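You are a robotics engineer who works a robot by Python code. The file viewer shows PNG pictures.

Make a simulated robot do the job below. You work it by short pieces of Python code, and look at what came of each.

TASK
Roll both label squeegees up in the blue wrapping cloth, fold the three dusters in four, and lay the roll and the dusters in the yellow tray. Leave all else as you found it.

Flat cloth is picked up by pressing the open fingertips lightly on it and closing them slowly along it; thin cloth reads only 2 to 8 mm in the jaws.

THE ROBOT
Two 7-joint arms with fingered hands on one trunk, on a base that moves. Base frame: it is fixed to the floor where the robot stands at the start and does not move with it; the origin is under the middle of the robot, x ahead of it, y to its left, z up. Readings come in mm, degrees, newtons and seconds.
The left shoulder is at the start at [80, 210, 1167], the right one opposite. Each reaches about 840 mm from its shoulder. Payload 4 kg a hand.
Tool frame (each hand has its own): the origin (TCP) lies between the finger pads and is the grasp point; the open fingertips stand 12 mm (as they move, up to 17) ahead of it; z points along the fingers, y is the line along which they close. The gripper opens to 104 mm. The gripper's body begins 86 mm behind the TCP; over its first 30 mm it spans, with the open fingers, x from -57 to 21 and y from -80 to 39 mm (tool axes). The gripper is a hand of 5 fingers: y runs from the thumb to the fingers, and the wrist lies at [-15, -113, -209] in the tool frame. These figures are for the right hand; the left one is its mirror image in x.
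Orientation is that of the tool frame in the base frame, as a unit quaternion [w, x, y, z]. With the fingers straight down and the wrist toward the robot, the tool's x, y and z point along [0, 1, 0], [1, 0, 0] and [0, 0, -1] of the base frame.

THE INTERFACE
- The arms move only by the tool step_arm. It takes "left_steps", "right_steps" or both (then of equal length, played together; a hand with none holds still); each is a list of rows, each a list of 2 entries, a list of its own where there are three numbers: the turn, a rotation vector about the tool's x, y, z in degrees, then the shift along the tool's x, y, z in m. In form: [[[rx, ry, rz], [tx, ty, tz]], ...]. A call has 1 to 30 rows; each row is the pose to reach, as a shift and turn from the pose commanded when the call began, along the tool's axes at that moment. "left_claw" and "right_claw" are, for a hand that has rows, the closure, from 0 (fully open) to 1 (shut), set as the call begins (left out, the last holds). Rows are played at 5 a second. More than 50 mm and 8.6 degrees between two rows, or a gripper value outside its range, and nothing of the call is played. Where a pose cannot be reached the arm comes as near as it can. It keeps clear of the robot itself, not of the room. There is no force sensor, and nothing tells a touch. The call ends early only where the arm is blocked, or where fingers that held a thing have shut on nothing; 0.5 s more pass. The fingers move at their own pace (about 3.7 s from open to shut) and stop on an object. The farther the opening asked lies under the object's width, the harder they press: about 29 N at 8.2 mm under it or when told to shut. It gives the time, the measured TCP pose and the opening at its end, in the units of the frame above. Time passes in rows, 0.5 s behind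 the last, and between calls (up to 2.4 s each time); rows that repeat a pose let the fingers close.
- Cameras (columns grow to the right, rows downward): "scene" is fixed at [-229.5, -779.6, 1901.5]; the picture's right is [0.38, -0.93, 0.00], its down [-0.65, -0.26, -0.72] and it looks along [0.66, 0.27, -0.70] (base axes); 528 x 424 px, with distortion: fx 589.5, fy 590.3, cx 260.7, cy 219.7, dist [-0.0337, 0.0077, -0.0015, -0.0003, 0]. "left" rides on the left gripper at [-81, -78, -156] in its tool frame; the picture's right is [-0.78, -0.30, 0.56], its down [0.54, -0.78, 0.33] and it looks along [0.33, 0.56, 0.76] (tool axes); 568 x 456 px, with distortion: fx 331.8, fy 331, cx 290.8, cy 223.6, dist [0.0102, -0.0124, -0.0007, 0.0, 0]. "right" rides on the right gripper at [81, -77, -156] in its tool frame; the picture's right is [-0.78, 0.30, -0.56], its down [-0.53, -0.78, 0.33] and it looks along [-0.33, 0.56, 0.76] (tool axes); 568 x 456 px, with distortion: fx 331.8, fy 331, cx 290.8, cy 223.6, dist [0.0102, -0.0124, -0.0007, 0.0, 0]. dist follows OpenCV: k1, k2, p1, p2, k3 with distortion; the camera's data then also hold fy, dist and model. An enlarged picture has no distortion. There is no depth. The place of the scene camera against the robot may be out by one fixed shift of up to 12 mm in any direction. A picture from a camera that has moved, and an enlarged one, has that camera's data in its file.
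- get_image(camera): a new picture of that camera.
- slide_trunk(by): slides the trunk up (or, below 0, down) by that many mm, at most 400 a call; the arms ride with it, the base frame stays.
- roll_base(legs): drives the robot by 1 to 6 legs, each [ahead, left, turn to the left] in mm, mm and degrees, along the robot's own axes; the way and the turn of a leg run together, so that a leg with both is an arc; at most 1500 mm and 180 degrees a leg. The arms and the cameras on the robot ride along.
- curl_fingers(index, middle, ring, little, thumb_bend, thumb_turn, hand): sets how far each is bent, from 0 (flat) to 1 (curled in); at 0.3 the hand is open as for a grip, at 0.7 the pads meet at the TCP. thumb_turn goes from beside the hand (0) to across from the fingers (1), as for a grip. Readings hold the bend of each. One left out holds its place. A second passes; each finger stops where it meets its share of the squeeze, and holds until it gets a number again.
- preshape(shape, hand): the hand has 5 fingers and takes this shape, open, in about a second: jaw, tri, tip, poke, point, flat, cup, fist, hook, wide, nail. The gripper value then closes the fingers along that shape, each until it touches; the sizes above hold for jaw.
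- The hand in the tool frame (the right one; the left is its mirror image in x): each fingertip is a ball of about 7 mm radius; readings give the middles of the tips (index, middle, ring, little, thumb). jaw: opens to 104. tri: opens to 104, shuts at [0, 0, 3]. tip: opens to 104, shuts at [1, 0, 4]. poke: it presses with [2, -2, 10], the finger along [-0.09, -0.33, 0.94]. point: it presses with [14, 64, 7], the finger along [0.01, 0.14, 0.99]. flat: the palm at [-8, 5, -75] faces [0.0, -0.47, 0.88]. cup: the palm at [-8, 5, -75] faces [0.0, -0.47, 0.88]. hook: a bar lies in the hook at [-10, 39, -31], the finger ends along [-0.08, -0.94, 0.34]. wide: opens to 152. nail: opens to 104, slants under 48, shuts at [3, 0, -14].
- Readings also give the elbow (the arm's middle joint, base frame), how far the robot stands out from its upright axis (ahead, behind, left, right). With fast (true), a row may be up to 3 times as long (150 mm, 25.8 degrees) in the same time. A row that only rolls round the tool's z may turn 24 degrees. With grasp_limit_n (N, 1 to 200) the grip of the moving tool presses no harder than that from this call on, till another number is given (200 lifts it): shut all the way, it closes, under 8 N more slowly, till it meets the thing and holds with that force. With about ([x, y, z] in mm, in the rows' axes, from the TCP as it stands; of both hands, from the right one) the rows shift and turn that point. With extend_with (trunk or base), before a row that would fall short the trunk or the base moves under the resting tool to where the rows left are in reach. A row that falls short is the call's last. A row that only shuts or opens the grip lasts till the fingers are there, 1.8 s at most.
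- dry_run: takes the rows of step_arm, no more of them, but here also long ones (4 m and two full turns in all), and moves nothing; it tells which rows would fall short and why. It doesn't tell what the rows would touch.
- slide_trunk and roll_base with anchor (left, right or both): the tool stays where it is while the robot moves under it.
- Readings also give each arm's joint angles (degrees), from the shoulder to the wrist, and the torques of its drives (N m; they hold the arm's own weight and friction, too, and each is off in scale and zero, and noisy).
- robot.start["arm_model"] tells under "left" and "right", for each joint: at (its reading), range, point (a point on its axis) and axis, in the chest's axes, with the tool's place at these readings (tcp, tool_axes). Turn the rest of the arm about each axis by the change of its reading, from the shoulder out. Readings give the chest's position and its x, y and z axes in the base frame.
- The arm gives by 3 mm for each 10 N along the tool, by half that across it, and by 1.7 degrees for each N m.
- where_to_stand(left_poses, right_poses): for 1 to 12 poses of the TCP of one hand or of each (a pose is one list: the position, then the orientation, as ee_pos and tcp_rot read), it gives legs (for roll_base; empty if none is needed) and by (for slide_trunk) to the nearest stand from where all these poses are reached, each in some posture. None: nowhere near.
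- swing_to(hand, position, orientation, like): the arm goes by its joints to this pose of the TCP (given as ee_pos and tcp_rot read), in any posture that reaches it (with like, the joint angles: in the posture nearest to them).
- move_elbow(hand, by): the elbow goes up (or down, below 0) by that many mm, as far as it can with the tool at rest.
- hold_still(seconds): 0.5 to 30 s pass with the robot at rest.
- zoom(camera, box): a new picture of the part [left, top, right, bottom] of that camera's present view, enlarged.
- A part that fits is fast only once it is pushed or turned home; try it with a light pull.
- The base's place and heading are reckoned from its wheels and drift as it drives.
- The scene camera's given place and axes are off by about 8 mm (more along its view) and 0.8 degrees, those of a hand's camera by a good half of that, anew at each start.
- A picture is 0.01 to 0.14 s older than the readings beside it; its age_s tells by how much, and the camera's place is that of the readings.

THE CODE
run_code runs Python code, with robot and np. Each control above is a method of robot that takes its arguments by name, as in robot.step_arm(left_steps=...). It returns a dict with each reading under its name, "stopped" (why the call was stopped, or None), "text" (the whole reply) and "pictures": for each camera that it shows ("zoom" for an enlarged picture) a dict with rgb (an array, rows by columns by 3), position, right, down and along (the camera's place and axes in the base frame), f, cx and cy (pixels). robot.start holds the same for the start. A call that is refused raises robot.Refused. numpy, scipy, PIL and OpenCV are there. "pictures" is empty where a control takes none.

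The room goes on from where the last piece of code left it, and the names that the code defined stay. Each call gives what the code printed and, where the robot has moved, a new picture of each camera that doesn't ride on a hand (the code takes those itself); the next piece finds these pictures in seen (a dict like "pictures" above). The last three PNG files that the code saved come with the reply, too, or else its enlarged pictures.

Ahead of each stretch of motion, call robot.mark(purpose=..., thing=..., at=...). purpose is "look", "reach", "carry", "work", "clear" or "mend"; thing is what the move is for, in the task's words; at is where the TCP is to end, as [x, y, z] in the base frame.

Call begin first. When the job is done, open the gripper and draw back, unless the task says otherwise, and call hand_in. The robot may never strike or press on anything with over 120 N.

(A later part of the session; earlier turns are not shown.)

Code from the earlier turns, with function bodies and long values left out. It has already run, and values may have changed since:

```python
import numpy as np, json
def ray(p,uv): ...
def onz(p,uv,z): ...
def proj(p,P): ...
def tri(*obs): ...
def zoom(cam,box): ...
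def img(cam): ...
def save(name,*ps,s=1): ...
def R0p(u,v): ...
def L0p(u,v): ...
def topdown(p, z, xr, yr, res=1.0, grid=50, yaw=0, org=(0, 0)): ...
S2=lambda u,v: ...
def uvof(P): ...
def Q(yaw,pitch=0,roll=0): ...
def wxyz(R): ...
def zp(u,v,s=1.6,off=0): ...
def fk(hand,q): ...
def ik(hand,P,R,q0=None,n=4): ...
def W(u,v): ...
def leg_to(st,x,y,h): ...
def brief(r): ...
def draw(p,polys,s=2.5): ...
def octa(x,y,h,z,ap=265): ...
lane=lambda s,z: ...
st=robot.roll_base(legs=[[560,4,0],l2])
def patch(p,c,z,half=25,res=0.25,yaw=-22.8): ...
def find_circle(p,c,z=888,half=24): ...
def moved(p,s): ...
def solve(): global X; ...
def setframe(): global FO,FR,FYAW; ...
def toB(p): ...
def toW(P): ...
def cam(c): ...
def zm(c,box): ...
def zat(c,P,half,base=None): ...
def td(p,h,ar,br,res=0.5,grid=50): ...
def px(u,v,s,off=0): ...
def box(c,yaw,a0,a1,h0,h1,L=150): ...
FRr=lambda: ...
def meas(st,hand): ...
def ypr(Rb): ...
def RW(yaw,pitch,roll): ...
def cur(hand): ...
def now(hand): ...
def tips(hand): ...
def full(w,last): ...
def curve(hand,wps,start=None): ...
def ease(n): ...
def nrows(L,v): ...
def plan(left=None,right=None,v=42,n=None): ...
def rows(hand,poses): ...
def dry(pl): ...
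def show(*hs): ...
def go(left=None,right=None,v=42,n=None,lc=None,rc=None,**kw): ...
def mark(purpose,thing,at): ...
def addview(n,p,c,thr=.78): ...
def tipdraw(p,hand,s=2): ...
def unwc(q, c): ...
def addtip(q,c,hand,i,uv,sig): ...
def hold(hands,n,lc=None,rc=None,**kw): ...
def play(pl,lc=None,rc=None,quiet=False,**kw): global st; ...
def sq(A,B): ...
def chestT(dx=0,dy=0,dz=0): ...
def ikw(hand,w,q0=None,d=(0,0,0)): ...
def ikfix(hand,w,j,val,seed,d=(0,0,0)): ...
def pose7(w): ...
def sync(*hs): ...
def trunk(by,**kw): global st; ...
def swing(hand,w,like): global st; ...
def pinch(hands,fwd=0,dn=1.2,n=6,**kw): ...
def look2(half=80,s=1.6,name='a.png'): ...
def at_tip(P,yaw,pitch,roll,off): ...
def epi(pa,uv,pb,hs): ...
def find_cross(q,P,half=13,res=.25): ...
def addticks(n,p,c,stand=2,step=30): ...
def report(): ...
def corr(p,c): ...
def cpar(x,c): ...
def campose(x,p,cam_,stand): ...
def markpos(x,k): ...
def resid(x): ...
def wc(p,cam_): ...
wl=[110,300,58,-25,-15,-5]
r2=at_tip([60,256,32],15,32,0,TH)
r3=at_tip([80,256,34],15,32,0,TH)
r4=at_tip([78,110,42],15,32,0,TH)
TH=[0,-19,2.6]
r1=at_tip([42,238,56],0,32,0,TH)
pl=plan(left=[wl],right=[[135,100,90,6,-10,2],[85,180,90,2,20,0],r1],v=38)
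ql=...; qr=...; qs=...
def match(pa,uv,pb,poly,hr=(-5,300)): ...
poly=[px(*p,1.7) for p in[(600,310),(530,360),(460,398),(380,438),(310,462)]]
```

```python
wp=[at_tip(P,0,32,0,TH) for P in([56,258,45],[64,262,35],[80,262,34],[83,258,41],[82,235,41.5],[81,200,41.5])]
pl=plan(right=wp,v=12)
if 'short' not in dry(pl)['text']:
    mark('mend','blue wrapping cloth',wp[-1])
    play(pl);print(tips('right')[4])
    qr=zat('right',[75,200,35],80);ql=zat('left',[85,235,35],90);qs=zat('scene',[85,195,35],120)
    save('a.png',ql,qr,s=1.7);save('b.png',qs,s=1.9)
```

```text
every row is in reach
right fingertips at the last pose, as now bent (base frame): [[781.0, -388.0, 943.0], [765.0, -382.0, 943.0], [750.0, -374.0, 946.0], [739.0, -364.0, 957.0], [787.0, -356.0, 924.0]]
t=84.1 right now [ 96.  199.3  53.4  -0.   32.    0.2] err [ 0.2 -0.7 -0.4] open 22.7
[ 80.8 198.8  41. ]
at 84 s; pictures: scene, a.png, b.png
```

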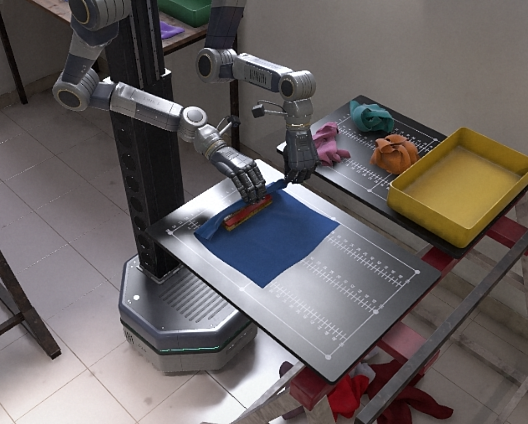

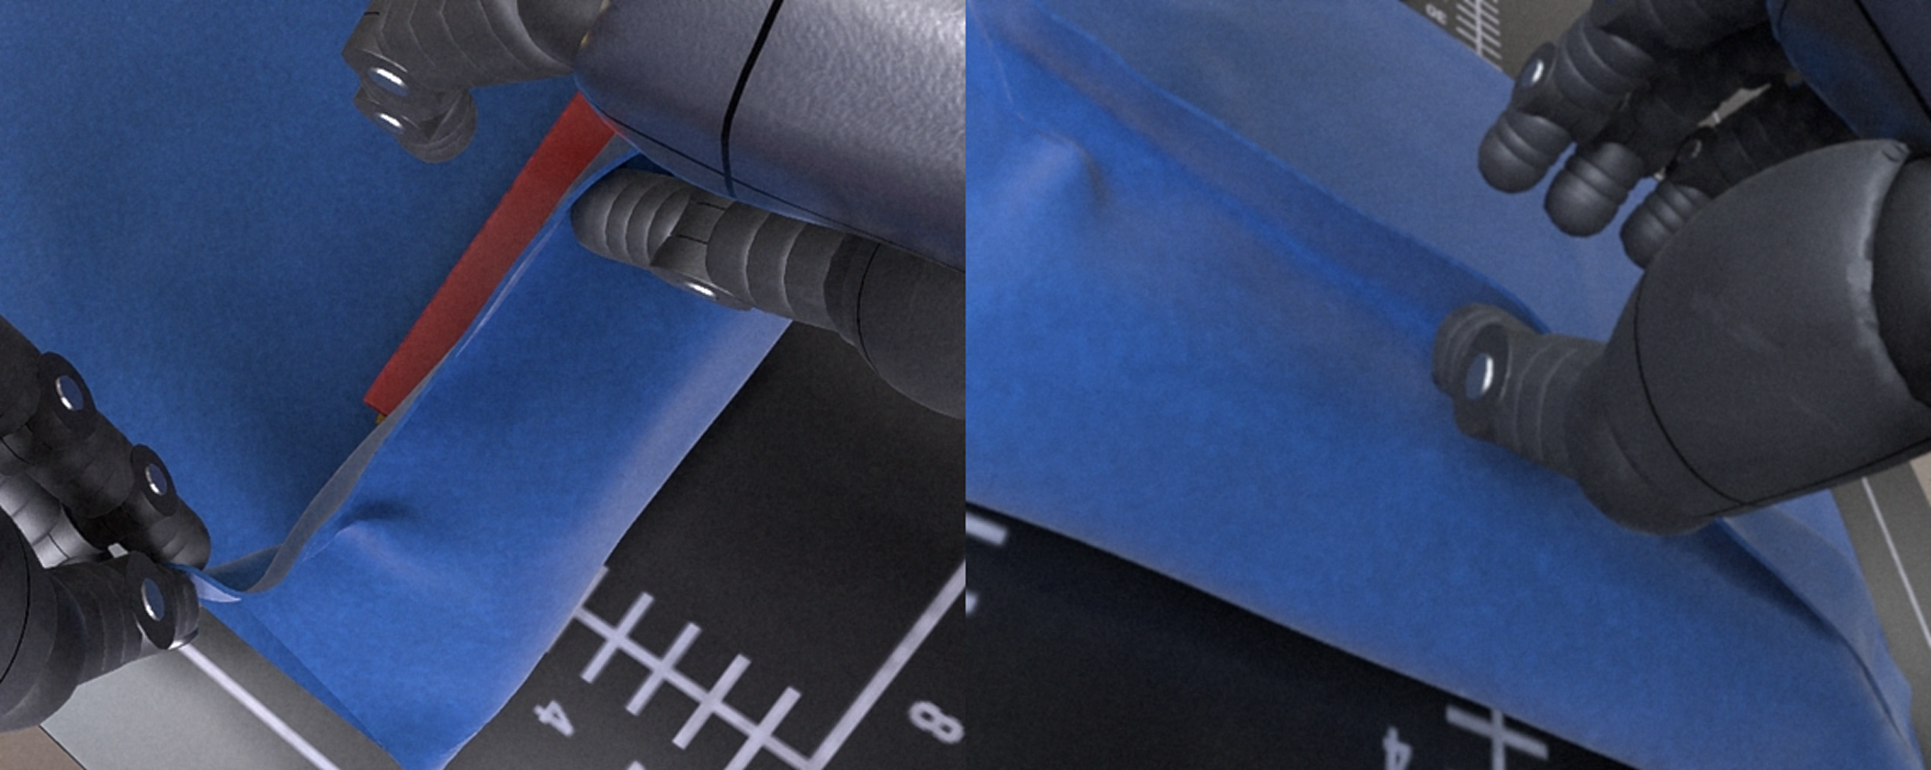

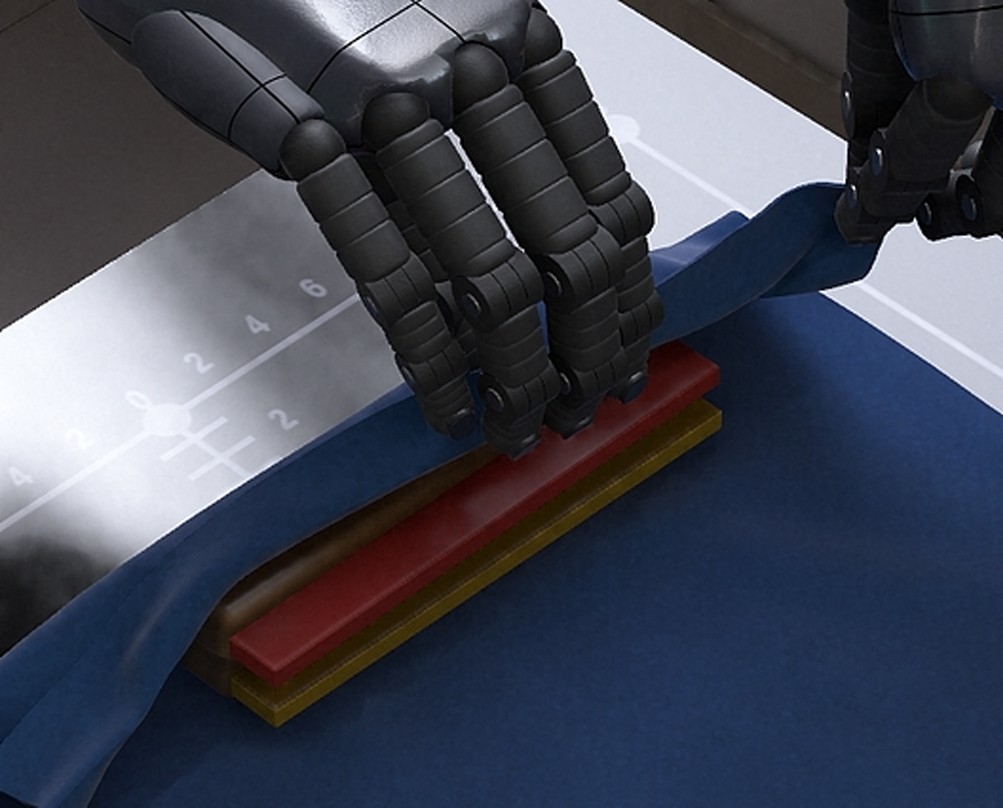

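```python
wp=[at_tip(P,0,32,0,TH) for P in([80,150,41.5],[80,96,41.3],[80,80,35],[81,64,27])]
pl=plan(right=wp,v=14)
mark('mend','blue wrapping cloth',wp[-1])
play(pl);print(tips('right'))
qr=zat('right',[85,85,30],80);ql=zat('left',[85,195,35],140);qs=zat('scene',[85,135,35],150)
save('a.png',ql,qr,s=1.7);save('b.png',qs,s=1.9)
```

```text
t=87.7 right now [95.7 64.2 39.5 -0.1 31.9  0.3] err [-0.1  0.2  0.2] open 22.7
[[113.5  70.8  45.2]
 [113.   52.6  45.2]
 [110.9  36.5  49.2]
 [105.7  21.8  60.1]
 [ 80.5  63.8  27.1]]
at 88 s; pictures: scene, a.png, b.png
```

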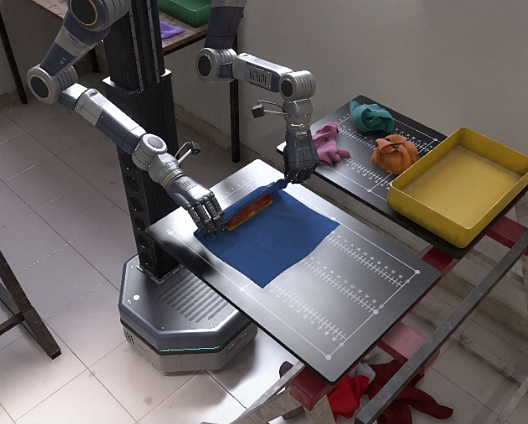

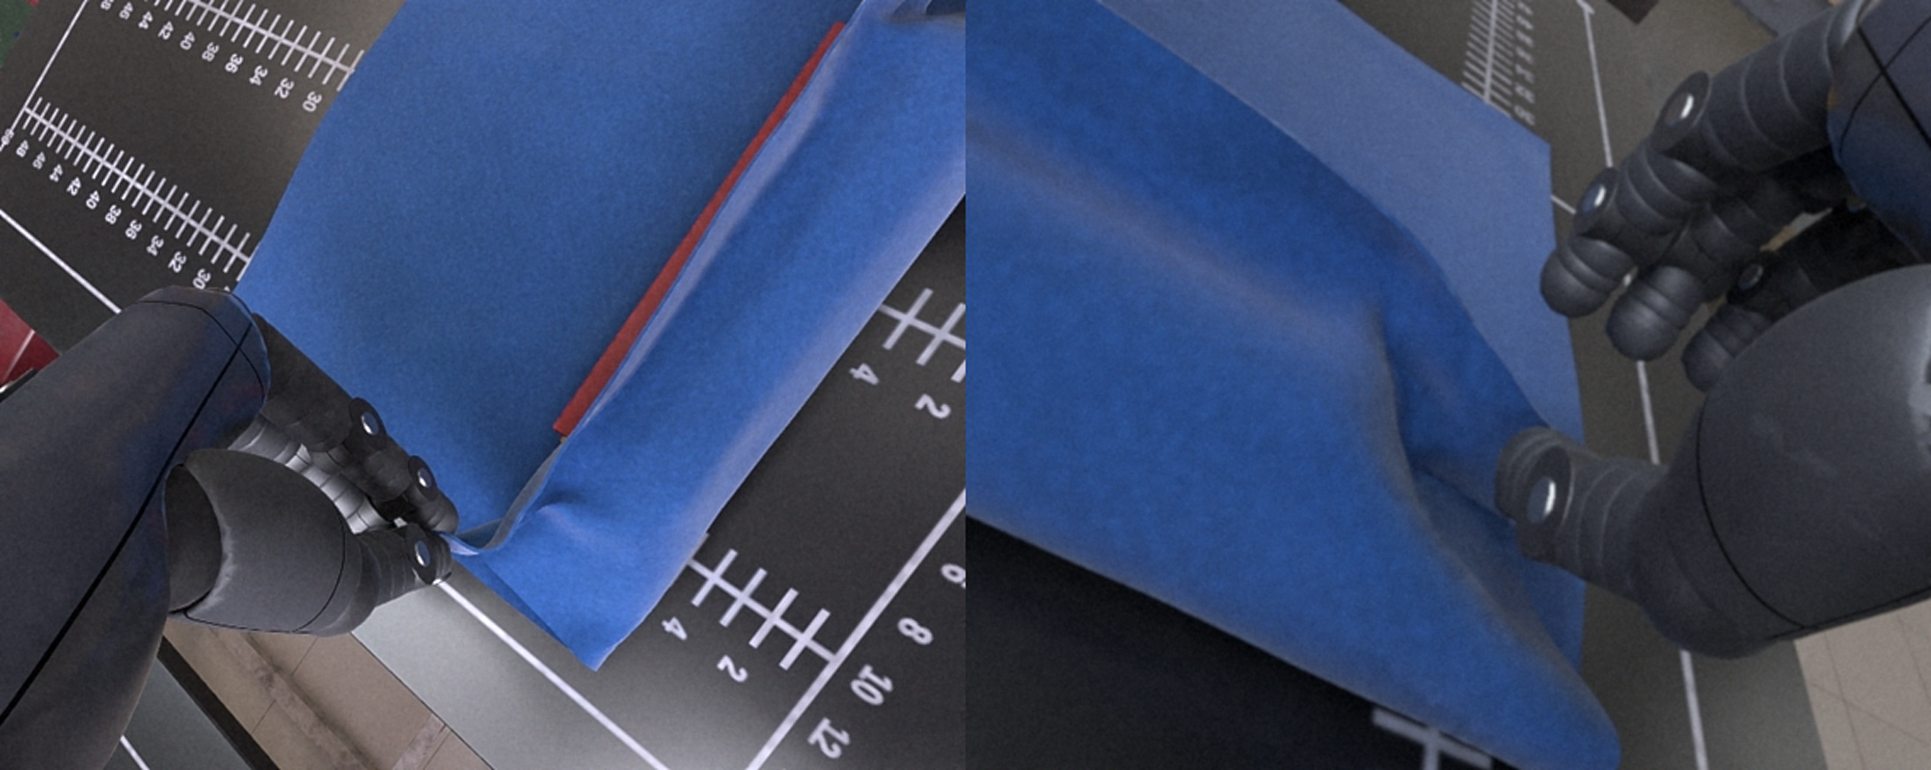

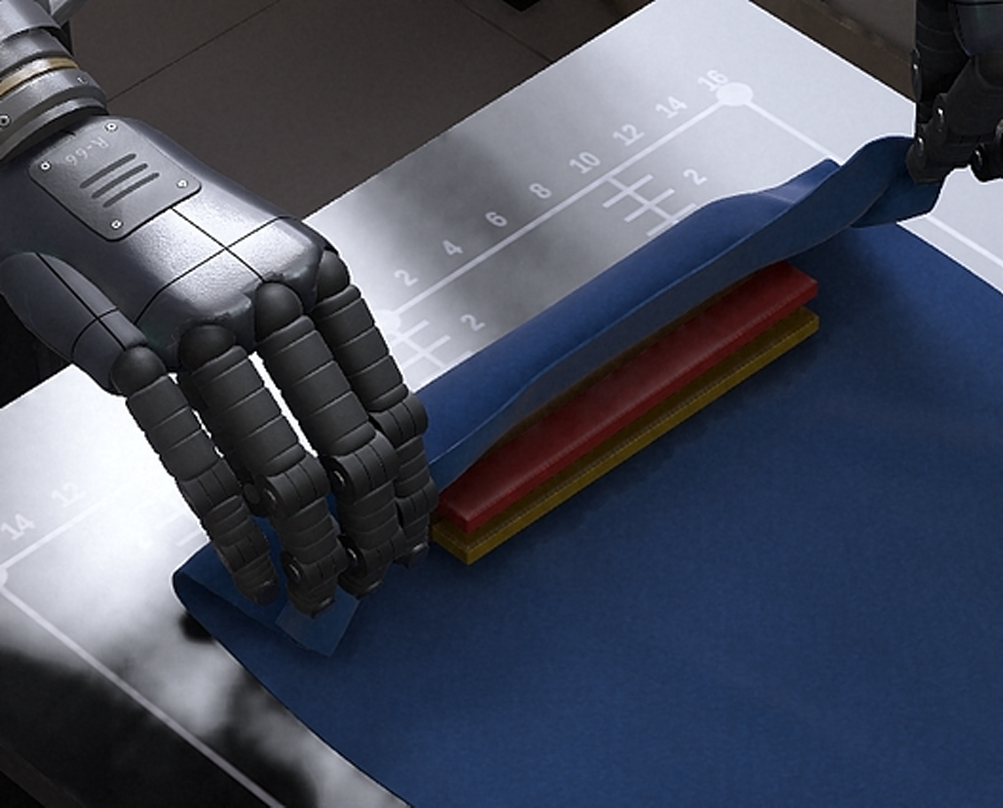

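```python
qr=zat('right',[88,70,25],45);ql=zat('left',[88,80,28],60);qs=zat('scene',[88,65,20],55)
save('a.png',ql,qr,s=1.7);save('b.png',qs,s=1.9)
```

```text
at 88 s; pictures: a.png, b.png
```

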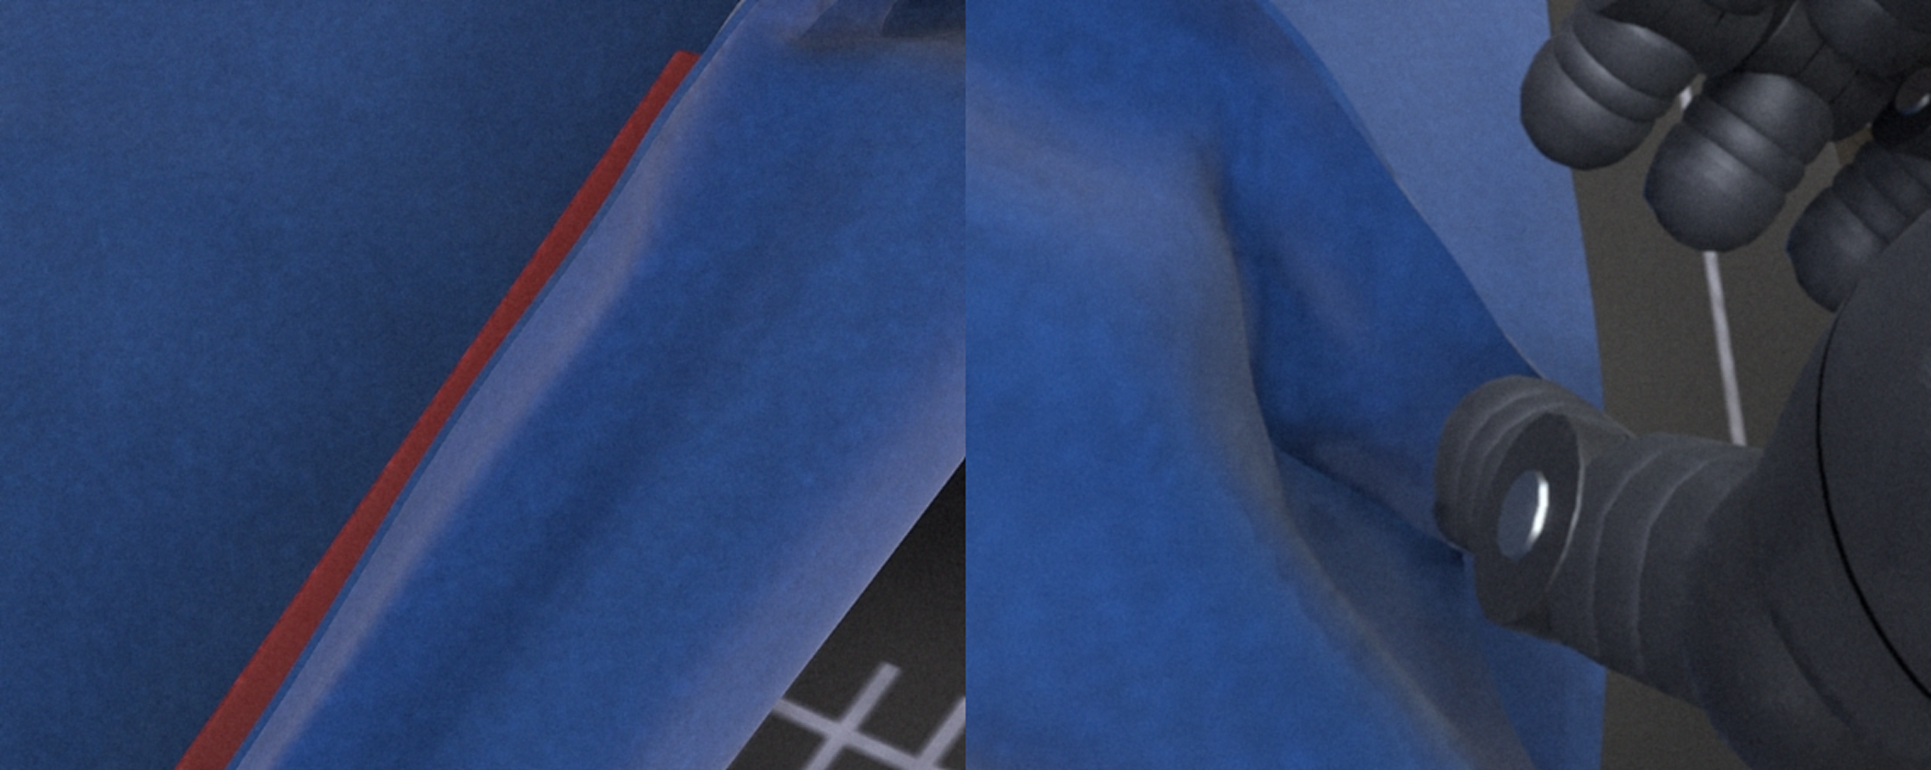

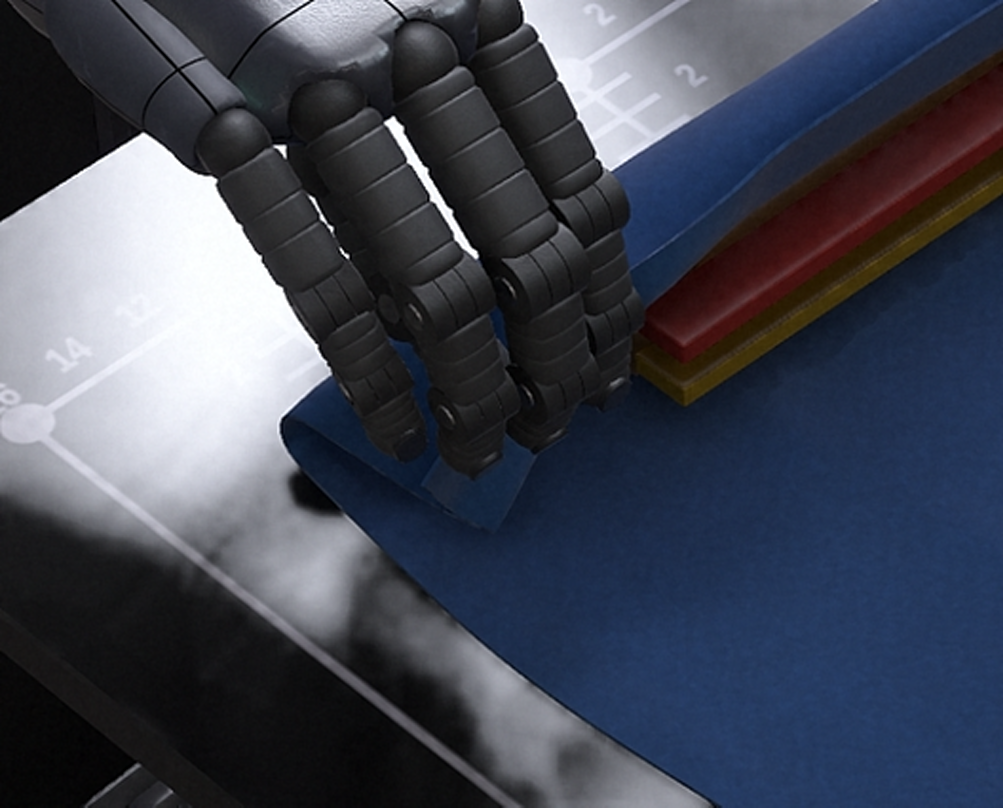

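```python
for uv in[(1310,50),(1400,190),(1480,300),(1530,370)]:
    o,d=ray(qr,px(*uv,1.7,965.6));print([ (o+d*(a_-o[0])/d[0]).round() for a_ in(80,87,94)])
w1=at_tip([78,73,22],0,16,0,TH);w2=at_tip([83,73,23],0,14,0,[0,-8,2.6])
mark('mend','blue wrapping cloth',w2)
go(right=[w1],n=4)
p1=zat('right',[88,70,25],55)
c=cur('right');play({'right':np.array([c+(w2-c)*min(1,(i+1)/4) for i in range(5)])},rc=1);print(tips('right'))
save('a.png',p1,zat('right',[88,70,25],55),s=1.7)
```

```text
[array([ 80., 104.,  53.]), array([ 87., 102.,  49.]), array([ 94., 100.,  45.])]
[array([80., 90., 46.]), array([87., 88., 41.]), array([94., 85., 37.])]
[array([80., 78., 40.]), array([87., 75., 36.]), array([94., 71., 31.])]
[array([80., 70., 37.]), array([87., 66., 32.]), array([94., 62., 27.])]
t=88.8 right now [95.6 73.2 29.7  0.1 15.8  0.2] err [ 0.1  0.2 -0. ] open 22.7
t=90.3 right now [90.2 72.4 27.8  0.2 14.1 -0.3] err [ 0.1 -0.6  0.3] open 0.0
[[94.7 78.9 23.8]
 [92.4 60.9 23.3]
 [90.  44.5 28. ]
 [89.8 31.2 40.3]
 [83.2 72.2 21.5]]
at 90 s; pictures: scene, a.png
```

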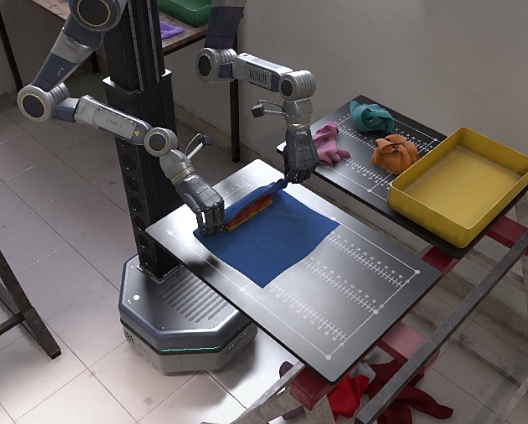

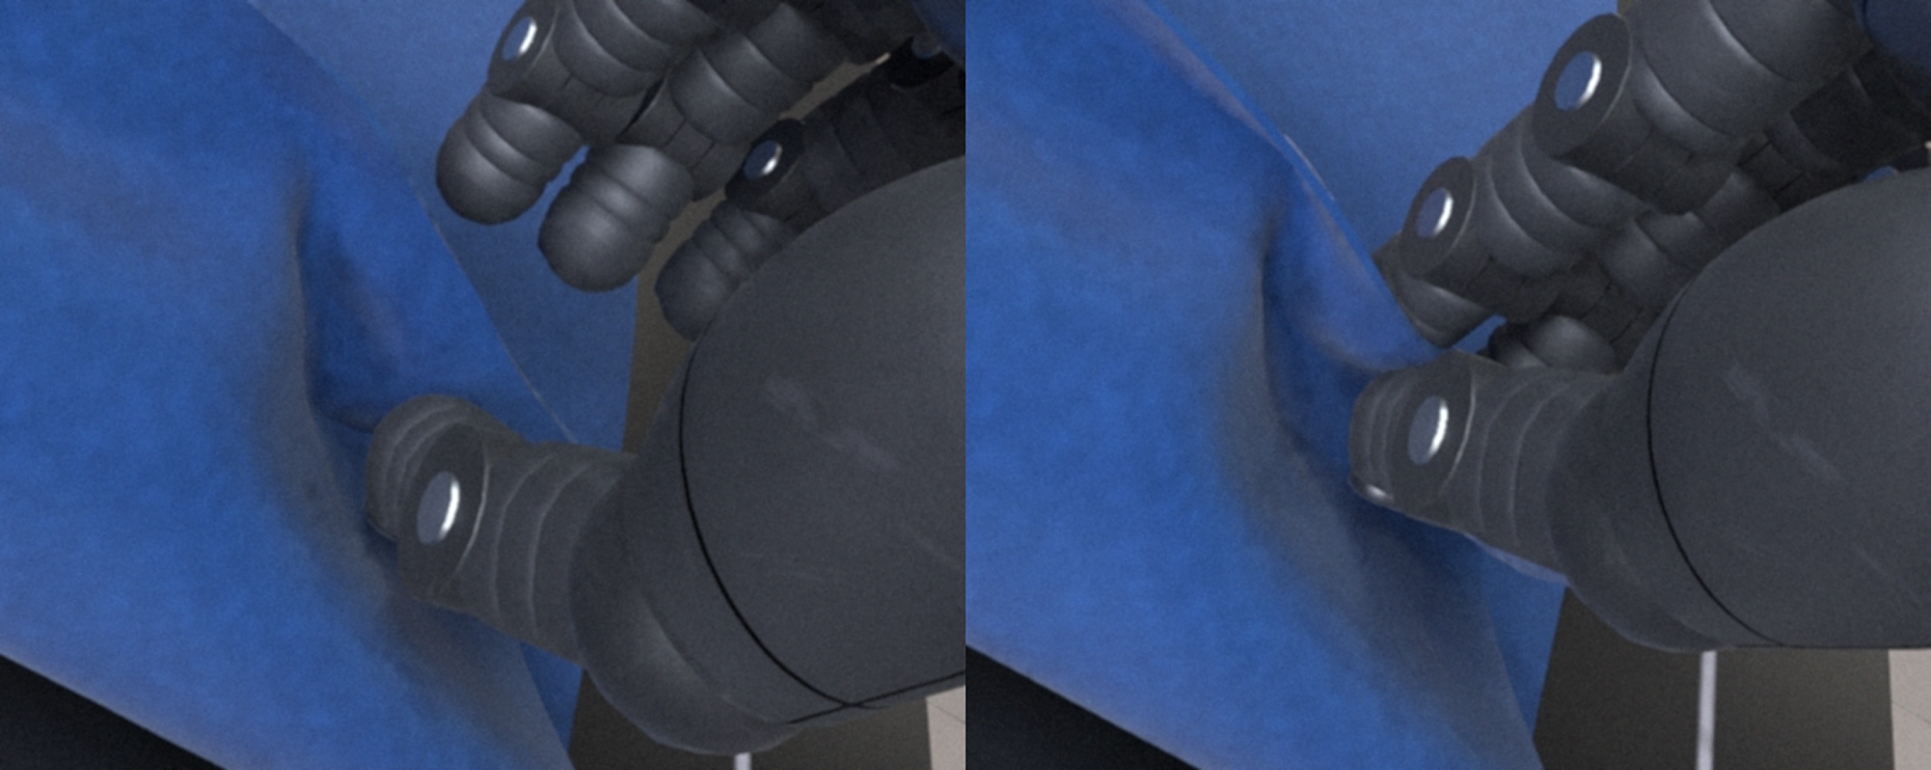

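```python
mark('work','blue wrapping cloth',[118,70,29])
pl=plan(right=[[100,71,36,2,-10,2],[112,70,35,4,-32,3],[118,70,29,4,-44,3]],left=[[114,300,48,-18,-25,-4],[119,300,37,-10,-38,-3],[121,300,29,-6,-44,-3]],v=28)
if 'short' not in dry(pl)['text']:
    play(pl)
    save('a.png',img('left'),img('right'),s=1.6);save('b.png',zat('scene',[90,175,20],170),s=2)
```

```text
every row is in reach
left fingertips at the last pose, as now bent (base frame): [[859.0, -427.0, 905.0], [877.0, -432.0, 909.0], [891.0, -443.0, 909.0], [899.0, -459.0, 917.0], [868.0, -425.0, 913.0]]
right fingertips at the last pose, as now bent (base frame): [[660.0, -344.0, 906.0], [643.0, -337.0, 907.0], [626.0, -334.0, 910.0], [609.0, -339.0, 917.0], [655.0, -335.0, 914.0]]
t=93.9 left now [121.1 299.5  29.2  -6.1 -44.2  -2.9] err [ 0.1 -0.5  0.2] open 0.0
t=93.9 right now [118.4  70.3  29.    3.9 -43.9   3.2] err [0.4 0.3 0. ] open 0.0
at 96 s; pictures: scene, a.png, b.png
```

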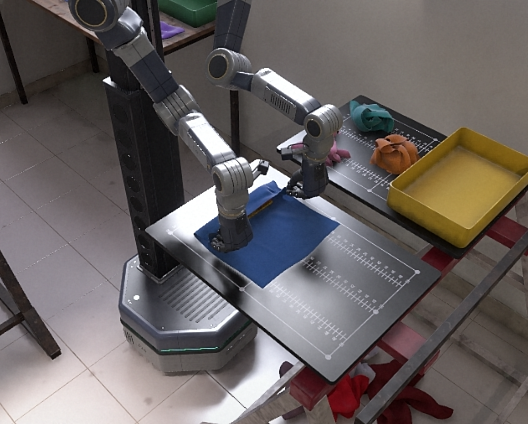

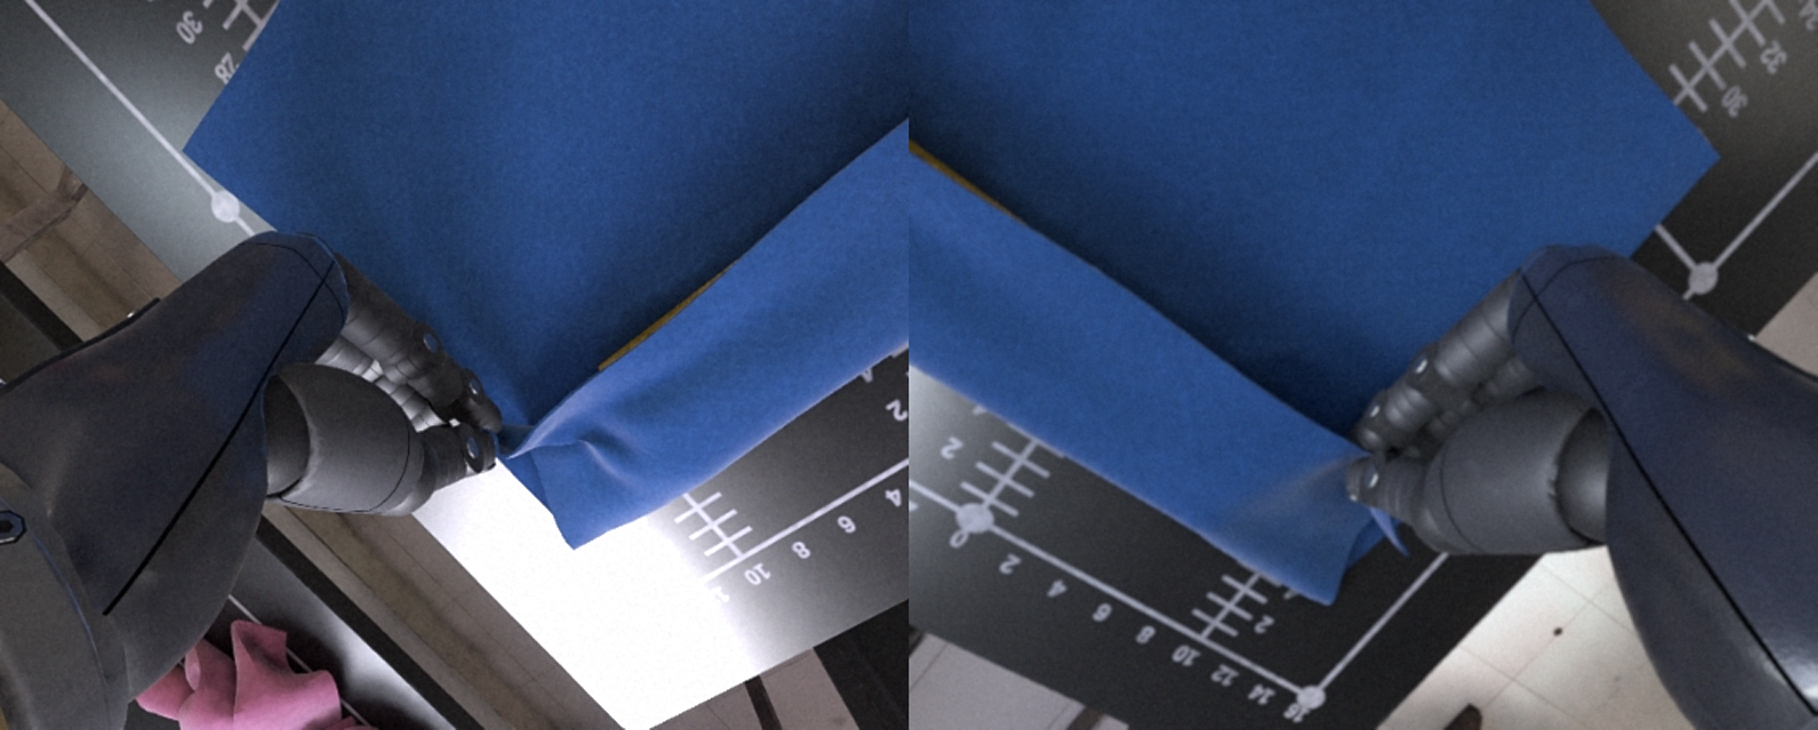

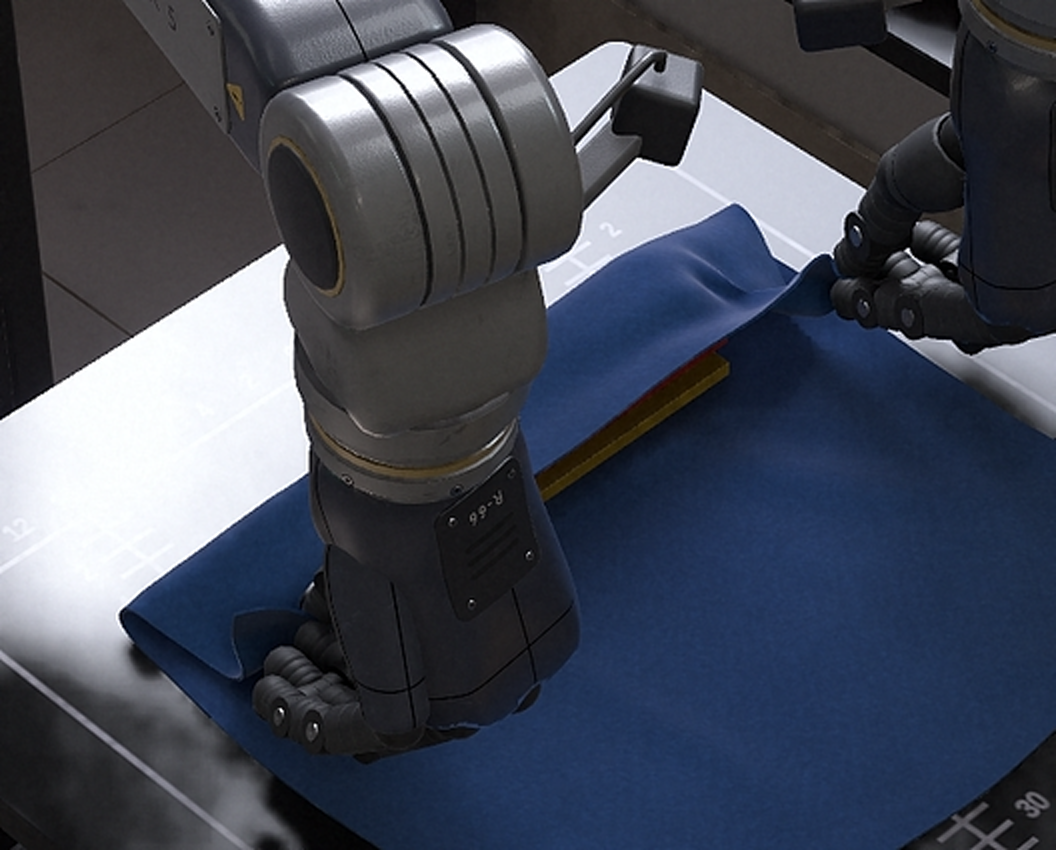

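```python
save('c.png',td(zat('scene',[240,175,0],200),1,(180,320),(0,340),.35,20))
RP=np.array([276,65,10.0,92,0,0]);LP=np.array([261,284,10.6,-86,0,0])
wr=[[140,68,38,8,-42,3],[200,62,62,45,-20,2],[268,64,45,88,-2,0],RP];wl_=[[143,301,38,-10,-42,-3],[195,298,62,-42,-20,-2],[255,286,45,-82,-2,0],LP]
pl=plan(right=wr,left=wl_,v=40);print(len(pl['left']));dry(pl)
fr=[[235,83,80,92,0,-10],[140,80,140,92,0,-25],[40,77,100,92,0,-38],[-15,74,25,92,0,-45]]
fl=[[222,264,80,-86,0,10],[130,260,140,-86,0,25],[30,256,100,-86,0,38],[-25,252,25,-86,0,45]]
dry(plan(right=wr[1:]+fr,left=wl_[1:]+fl,n=30))
```

```text
17
every row is in reach
left fingertips at the last pose, as now bent (base frame): [[797.0, -546.0, 888.0], [797.0, -565.0, 889.0], [791.0, -581.0, 892.0], [785.0, -594.0, 905.0], [804.0, -556.0, 890.0]]
right fingertips at the last pose, as now bent (base frame): [[595.0, -485.0, 888.0], [586.0, -498.0, 888.0], [579.0, -514.0, 893.0], [577.0, -528.0, 905.0], [584.0, -487.0, 889.0]]
every row is in reach
left fingertips at the last pose, as now bent (base frame): [[871.0, -274.0, 899.0], [873.0, -287.0, 913.0], [869.0, -296.0, 927.0], [867.0, -297.0, 946.0], [879.0, -280.0, 906.0]]
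right fingertips at the last pose, as now bent (base frame): [[709.0, -223.0, 901.0], [702.0, -231.0, 912.0], [698.0, -239.0, 927.0], [699.0, -241.0, 946.0], [699.0, -222.0, 906.0]]
at 96 s; pictures: scene, c.png
```

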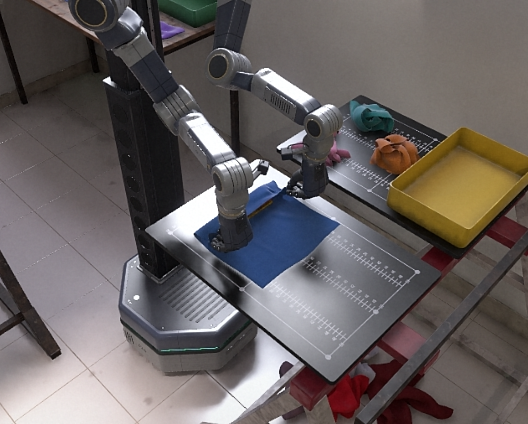

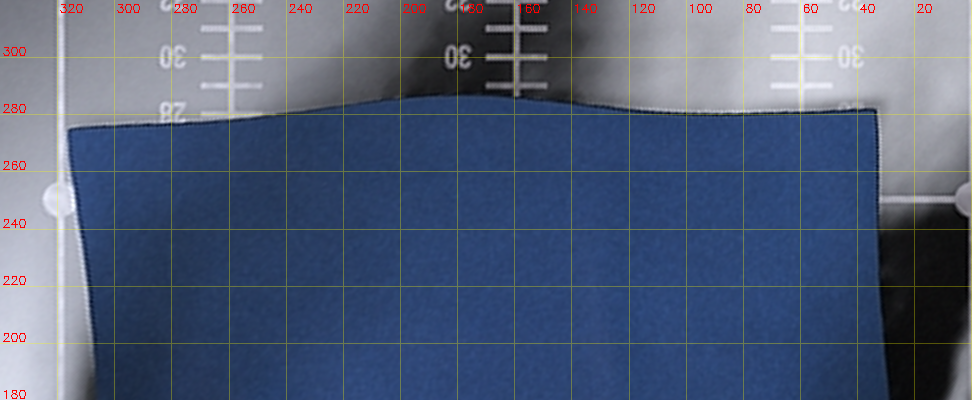

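```python
RP=np.array([270,64,10.0,91,0,0]);LP=np.array([264,284,10.6,-88,0,0])
wr=[[140,68,42,8,-42,3],[200,62,66,45,-20,2],[264,63,45,87,-2,0],RP];wl_=[[143,301,42,-10,-42,-3],[195,298,66,-42,-20,-2],[258,286,45,-84,-2,0],LP]
pl=plan(right=wr,left=wl_,v=40);pl={h:np.vstack([cur(h),cur(h),p]) for h,p in pl.items()}
mark('reach','blue wrapping cloth',RP)
play(pl,lc=0.62,rc=0.62)
for h in('left','right'): print(st[h+'_joint torques'],tips(h)[[0,1,4]].ravel())
look2(90);save('b.png',zat('scene',[160,175,10],220),s=2)
```

```text
t=100.9 left now [264.6 284.   10.7 -87.7   0.   -0.2] err [0.6 0.  0.1] open 39.4
t=100.9 right now [270.6  63.6  10.8  91.1  -0.    0.2] err [ 0.6 -0.4  0.8] open 39.7
[-0.82, 14.79, -1.03, 4.12, 0.72, -0.21, 0.23] [260.1 256.7   6.5 276.8 257.6   7.7 263.6 311.9   7.8]
[-0.05, 15.96, -0.14, 3.04, 0.39, -0.2, -0.09] [264.   91.    7.9 281.7  90.3   6.6 271.5  35.6   7.7]
at 101 s; pictures: scene, a.png, b.png
```

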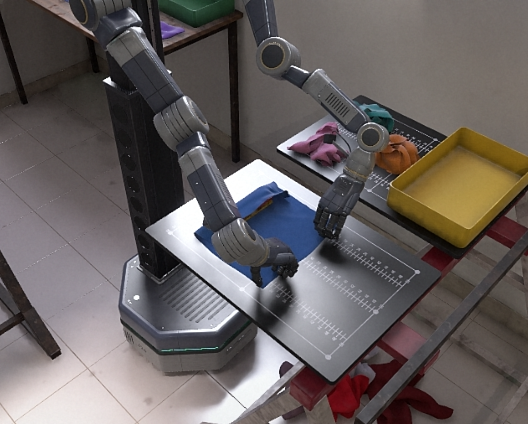

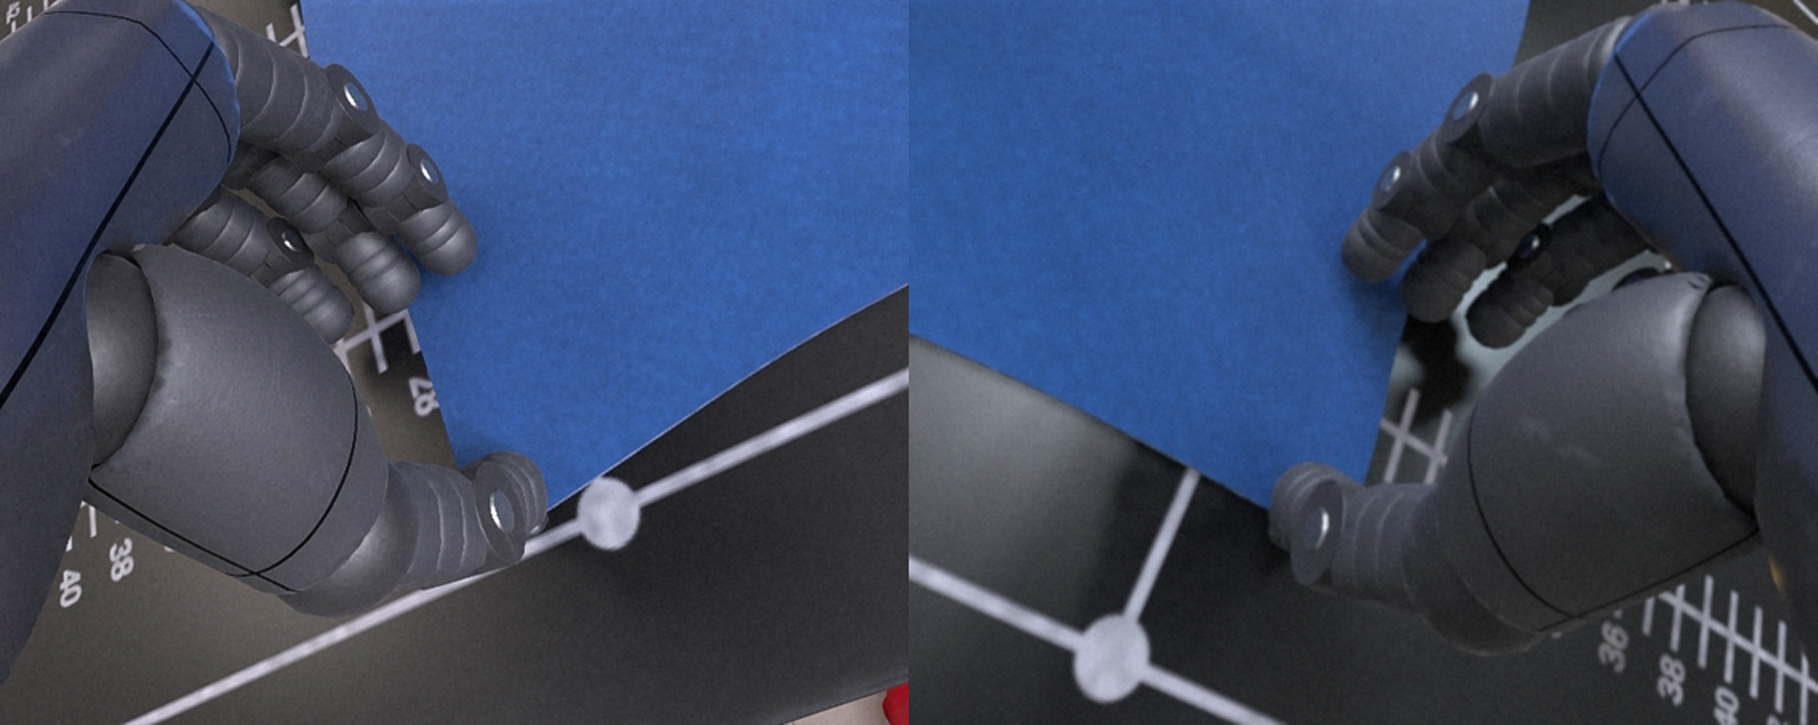

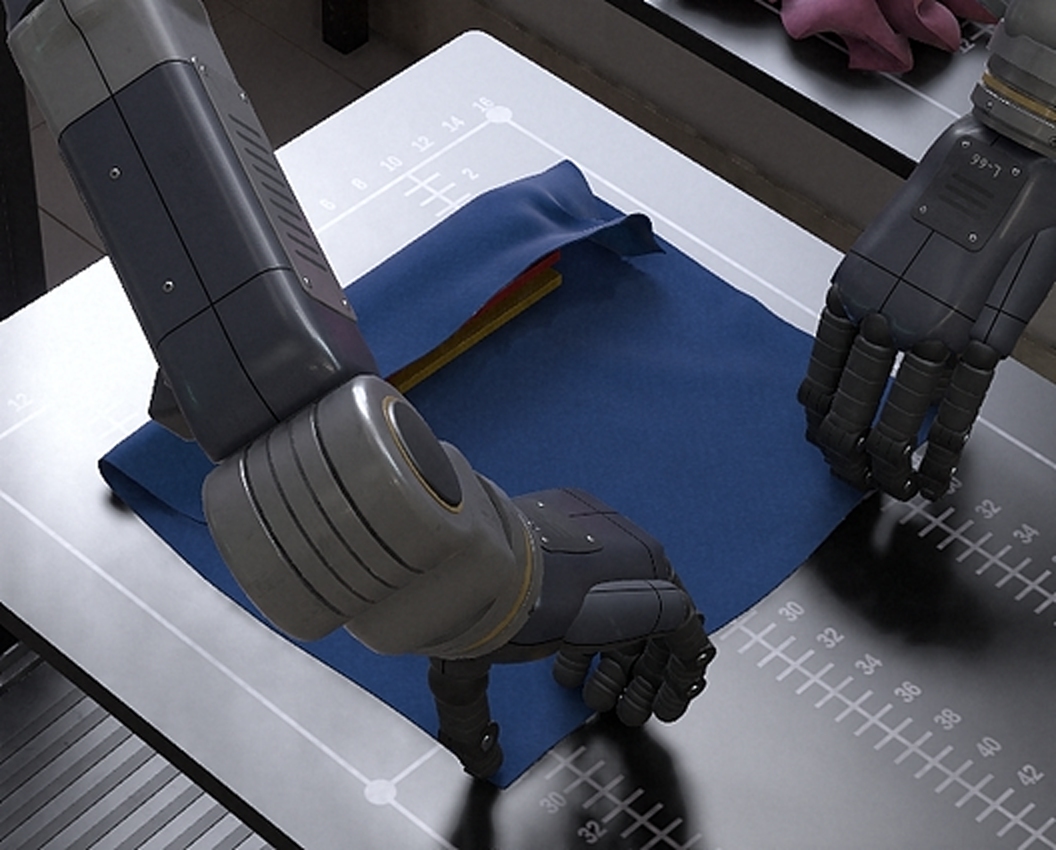

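```python
mark('work','blue wrapping cloth',[270,80,9])
pinch(['left','right'],fwd=16,dn=1.3,n=8)
look2(70)
```

```text
t=103.1 left now [265.1 266.4  11.1 -87.7   0.1  -0.2] err [ 0.6 -1.6  1.8] open 0.0
t=103.1 right now [270.7  80.4  11.8  91.    0.2   0. ] err [1.  0.4 3.1] open 0.0
[0.98, 13.78, -1.27, 3.66, -0.1, 0.31, 0.19] [258.8 262.5   6.1 276.6 263.3   4.7 265.8 277.    7.5]
[0.82, 13.37, -0.54, 2.64, -0.13, 0.52, -0.12] [264.4  83.9   8.1 281.6  84.6   6.1 270.6  71.    6.8]
at 103 s; pictures: scene, a.png
```

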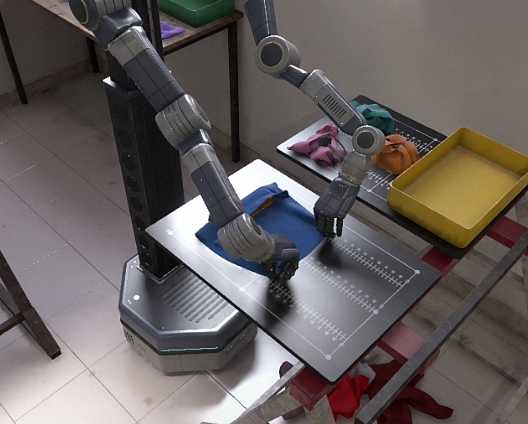

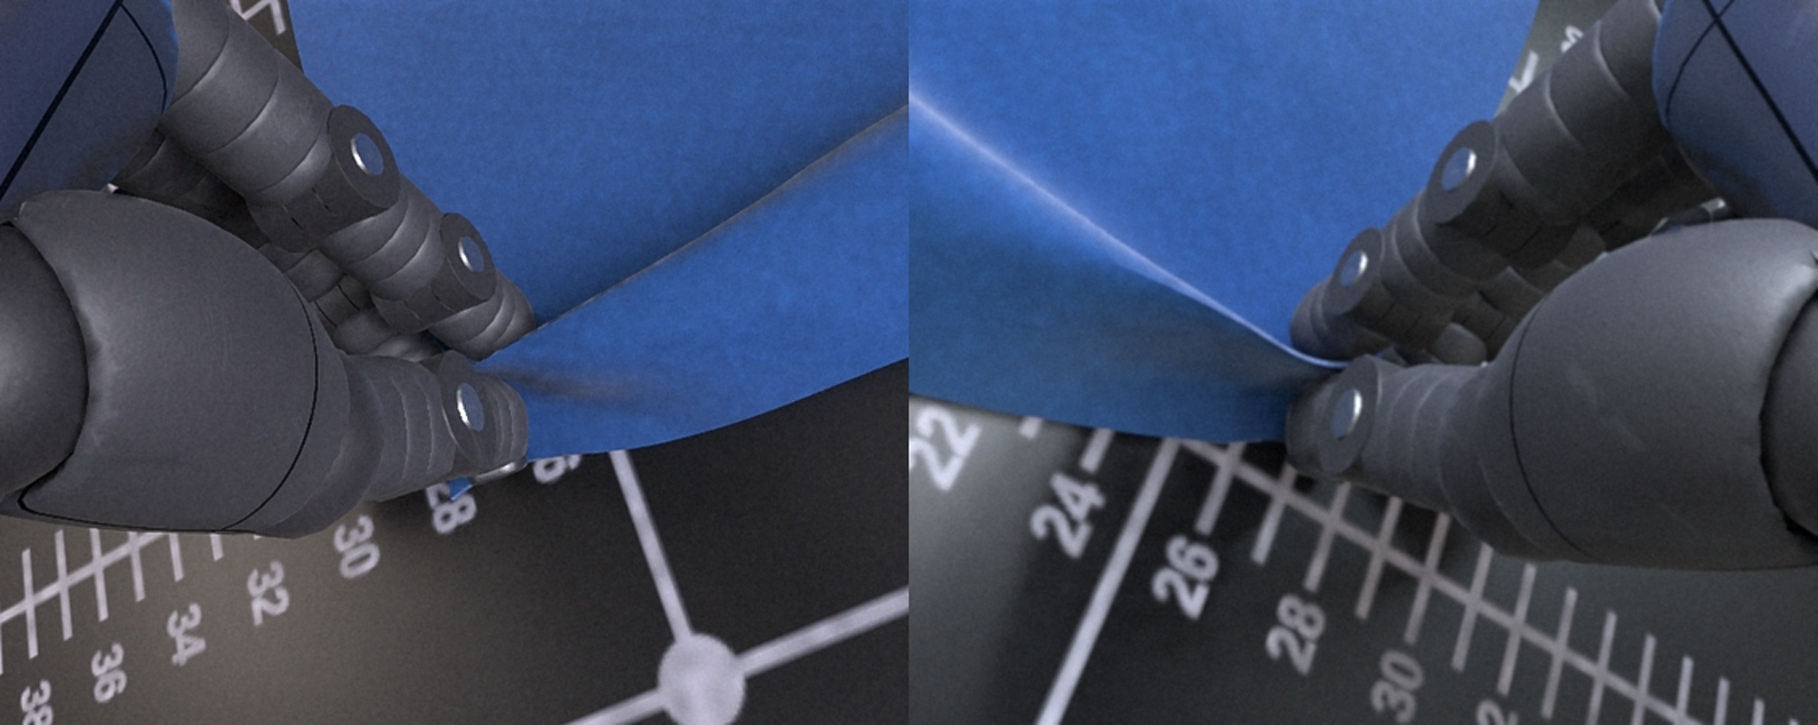

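```python
arc=[(260,40,4),(230,92,14),(180,132,25),(120,150,35),(60,135,42),(15,95,45),(-5,70,45)]
fr=[[a_+3,80,h_,91,0,-r_] for a_,h_,r_ in arc];fl=[[a_-3,268,h_,-88,0,r_] for a_,h_,r_ in arc]
pl=plan(right=fr,left=fl,v=26)
if 'short' not in dry(pl)['text']:
    mark('work','blue wrapping cloth',fr[-1])
    n1=7
    play({h:p[:n1] for h,p in pl.items()})
    pa,pb=img('left'),img('right');ps=zat('scene',[160,175,60],220)
    save('a.png',pa,pb,s=1.6);save('b.png',ps,s=2)
    rest={h:p[n1:] for h,p in pl.items()}
```

```text
every row is in reach
left fingertips at the last pose, as now bent (base frame): [[880.0, -296.0, 944.0], [876.0, -308.0, 957.0], [877.0, -317.0, 972.0], [874.0, -319.0, 992.0], [892.0, -305.0, 951.0]]
right fingertips at the last pose, as now bent (base frame): [[710.0, -235.0, 946.0], [706.0, -247.0, 957.0], [699.0, -253.0, 972.0], [700.0, -255.0, 991.0], [697.0, -235.0, 949.0]]
t=105.7 left now [183.8 268.2 129.2 -88.1   0.1  23.5] err [-0.5  0.2  0.9] open 0.0
t=105.7 right now [189.6  80.2 128.4  91.   -0.  -23.6] err [-0.9  0.2  0.3] open 0.0
at 106 s; pictures: scene, a.png, b.png
```

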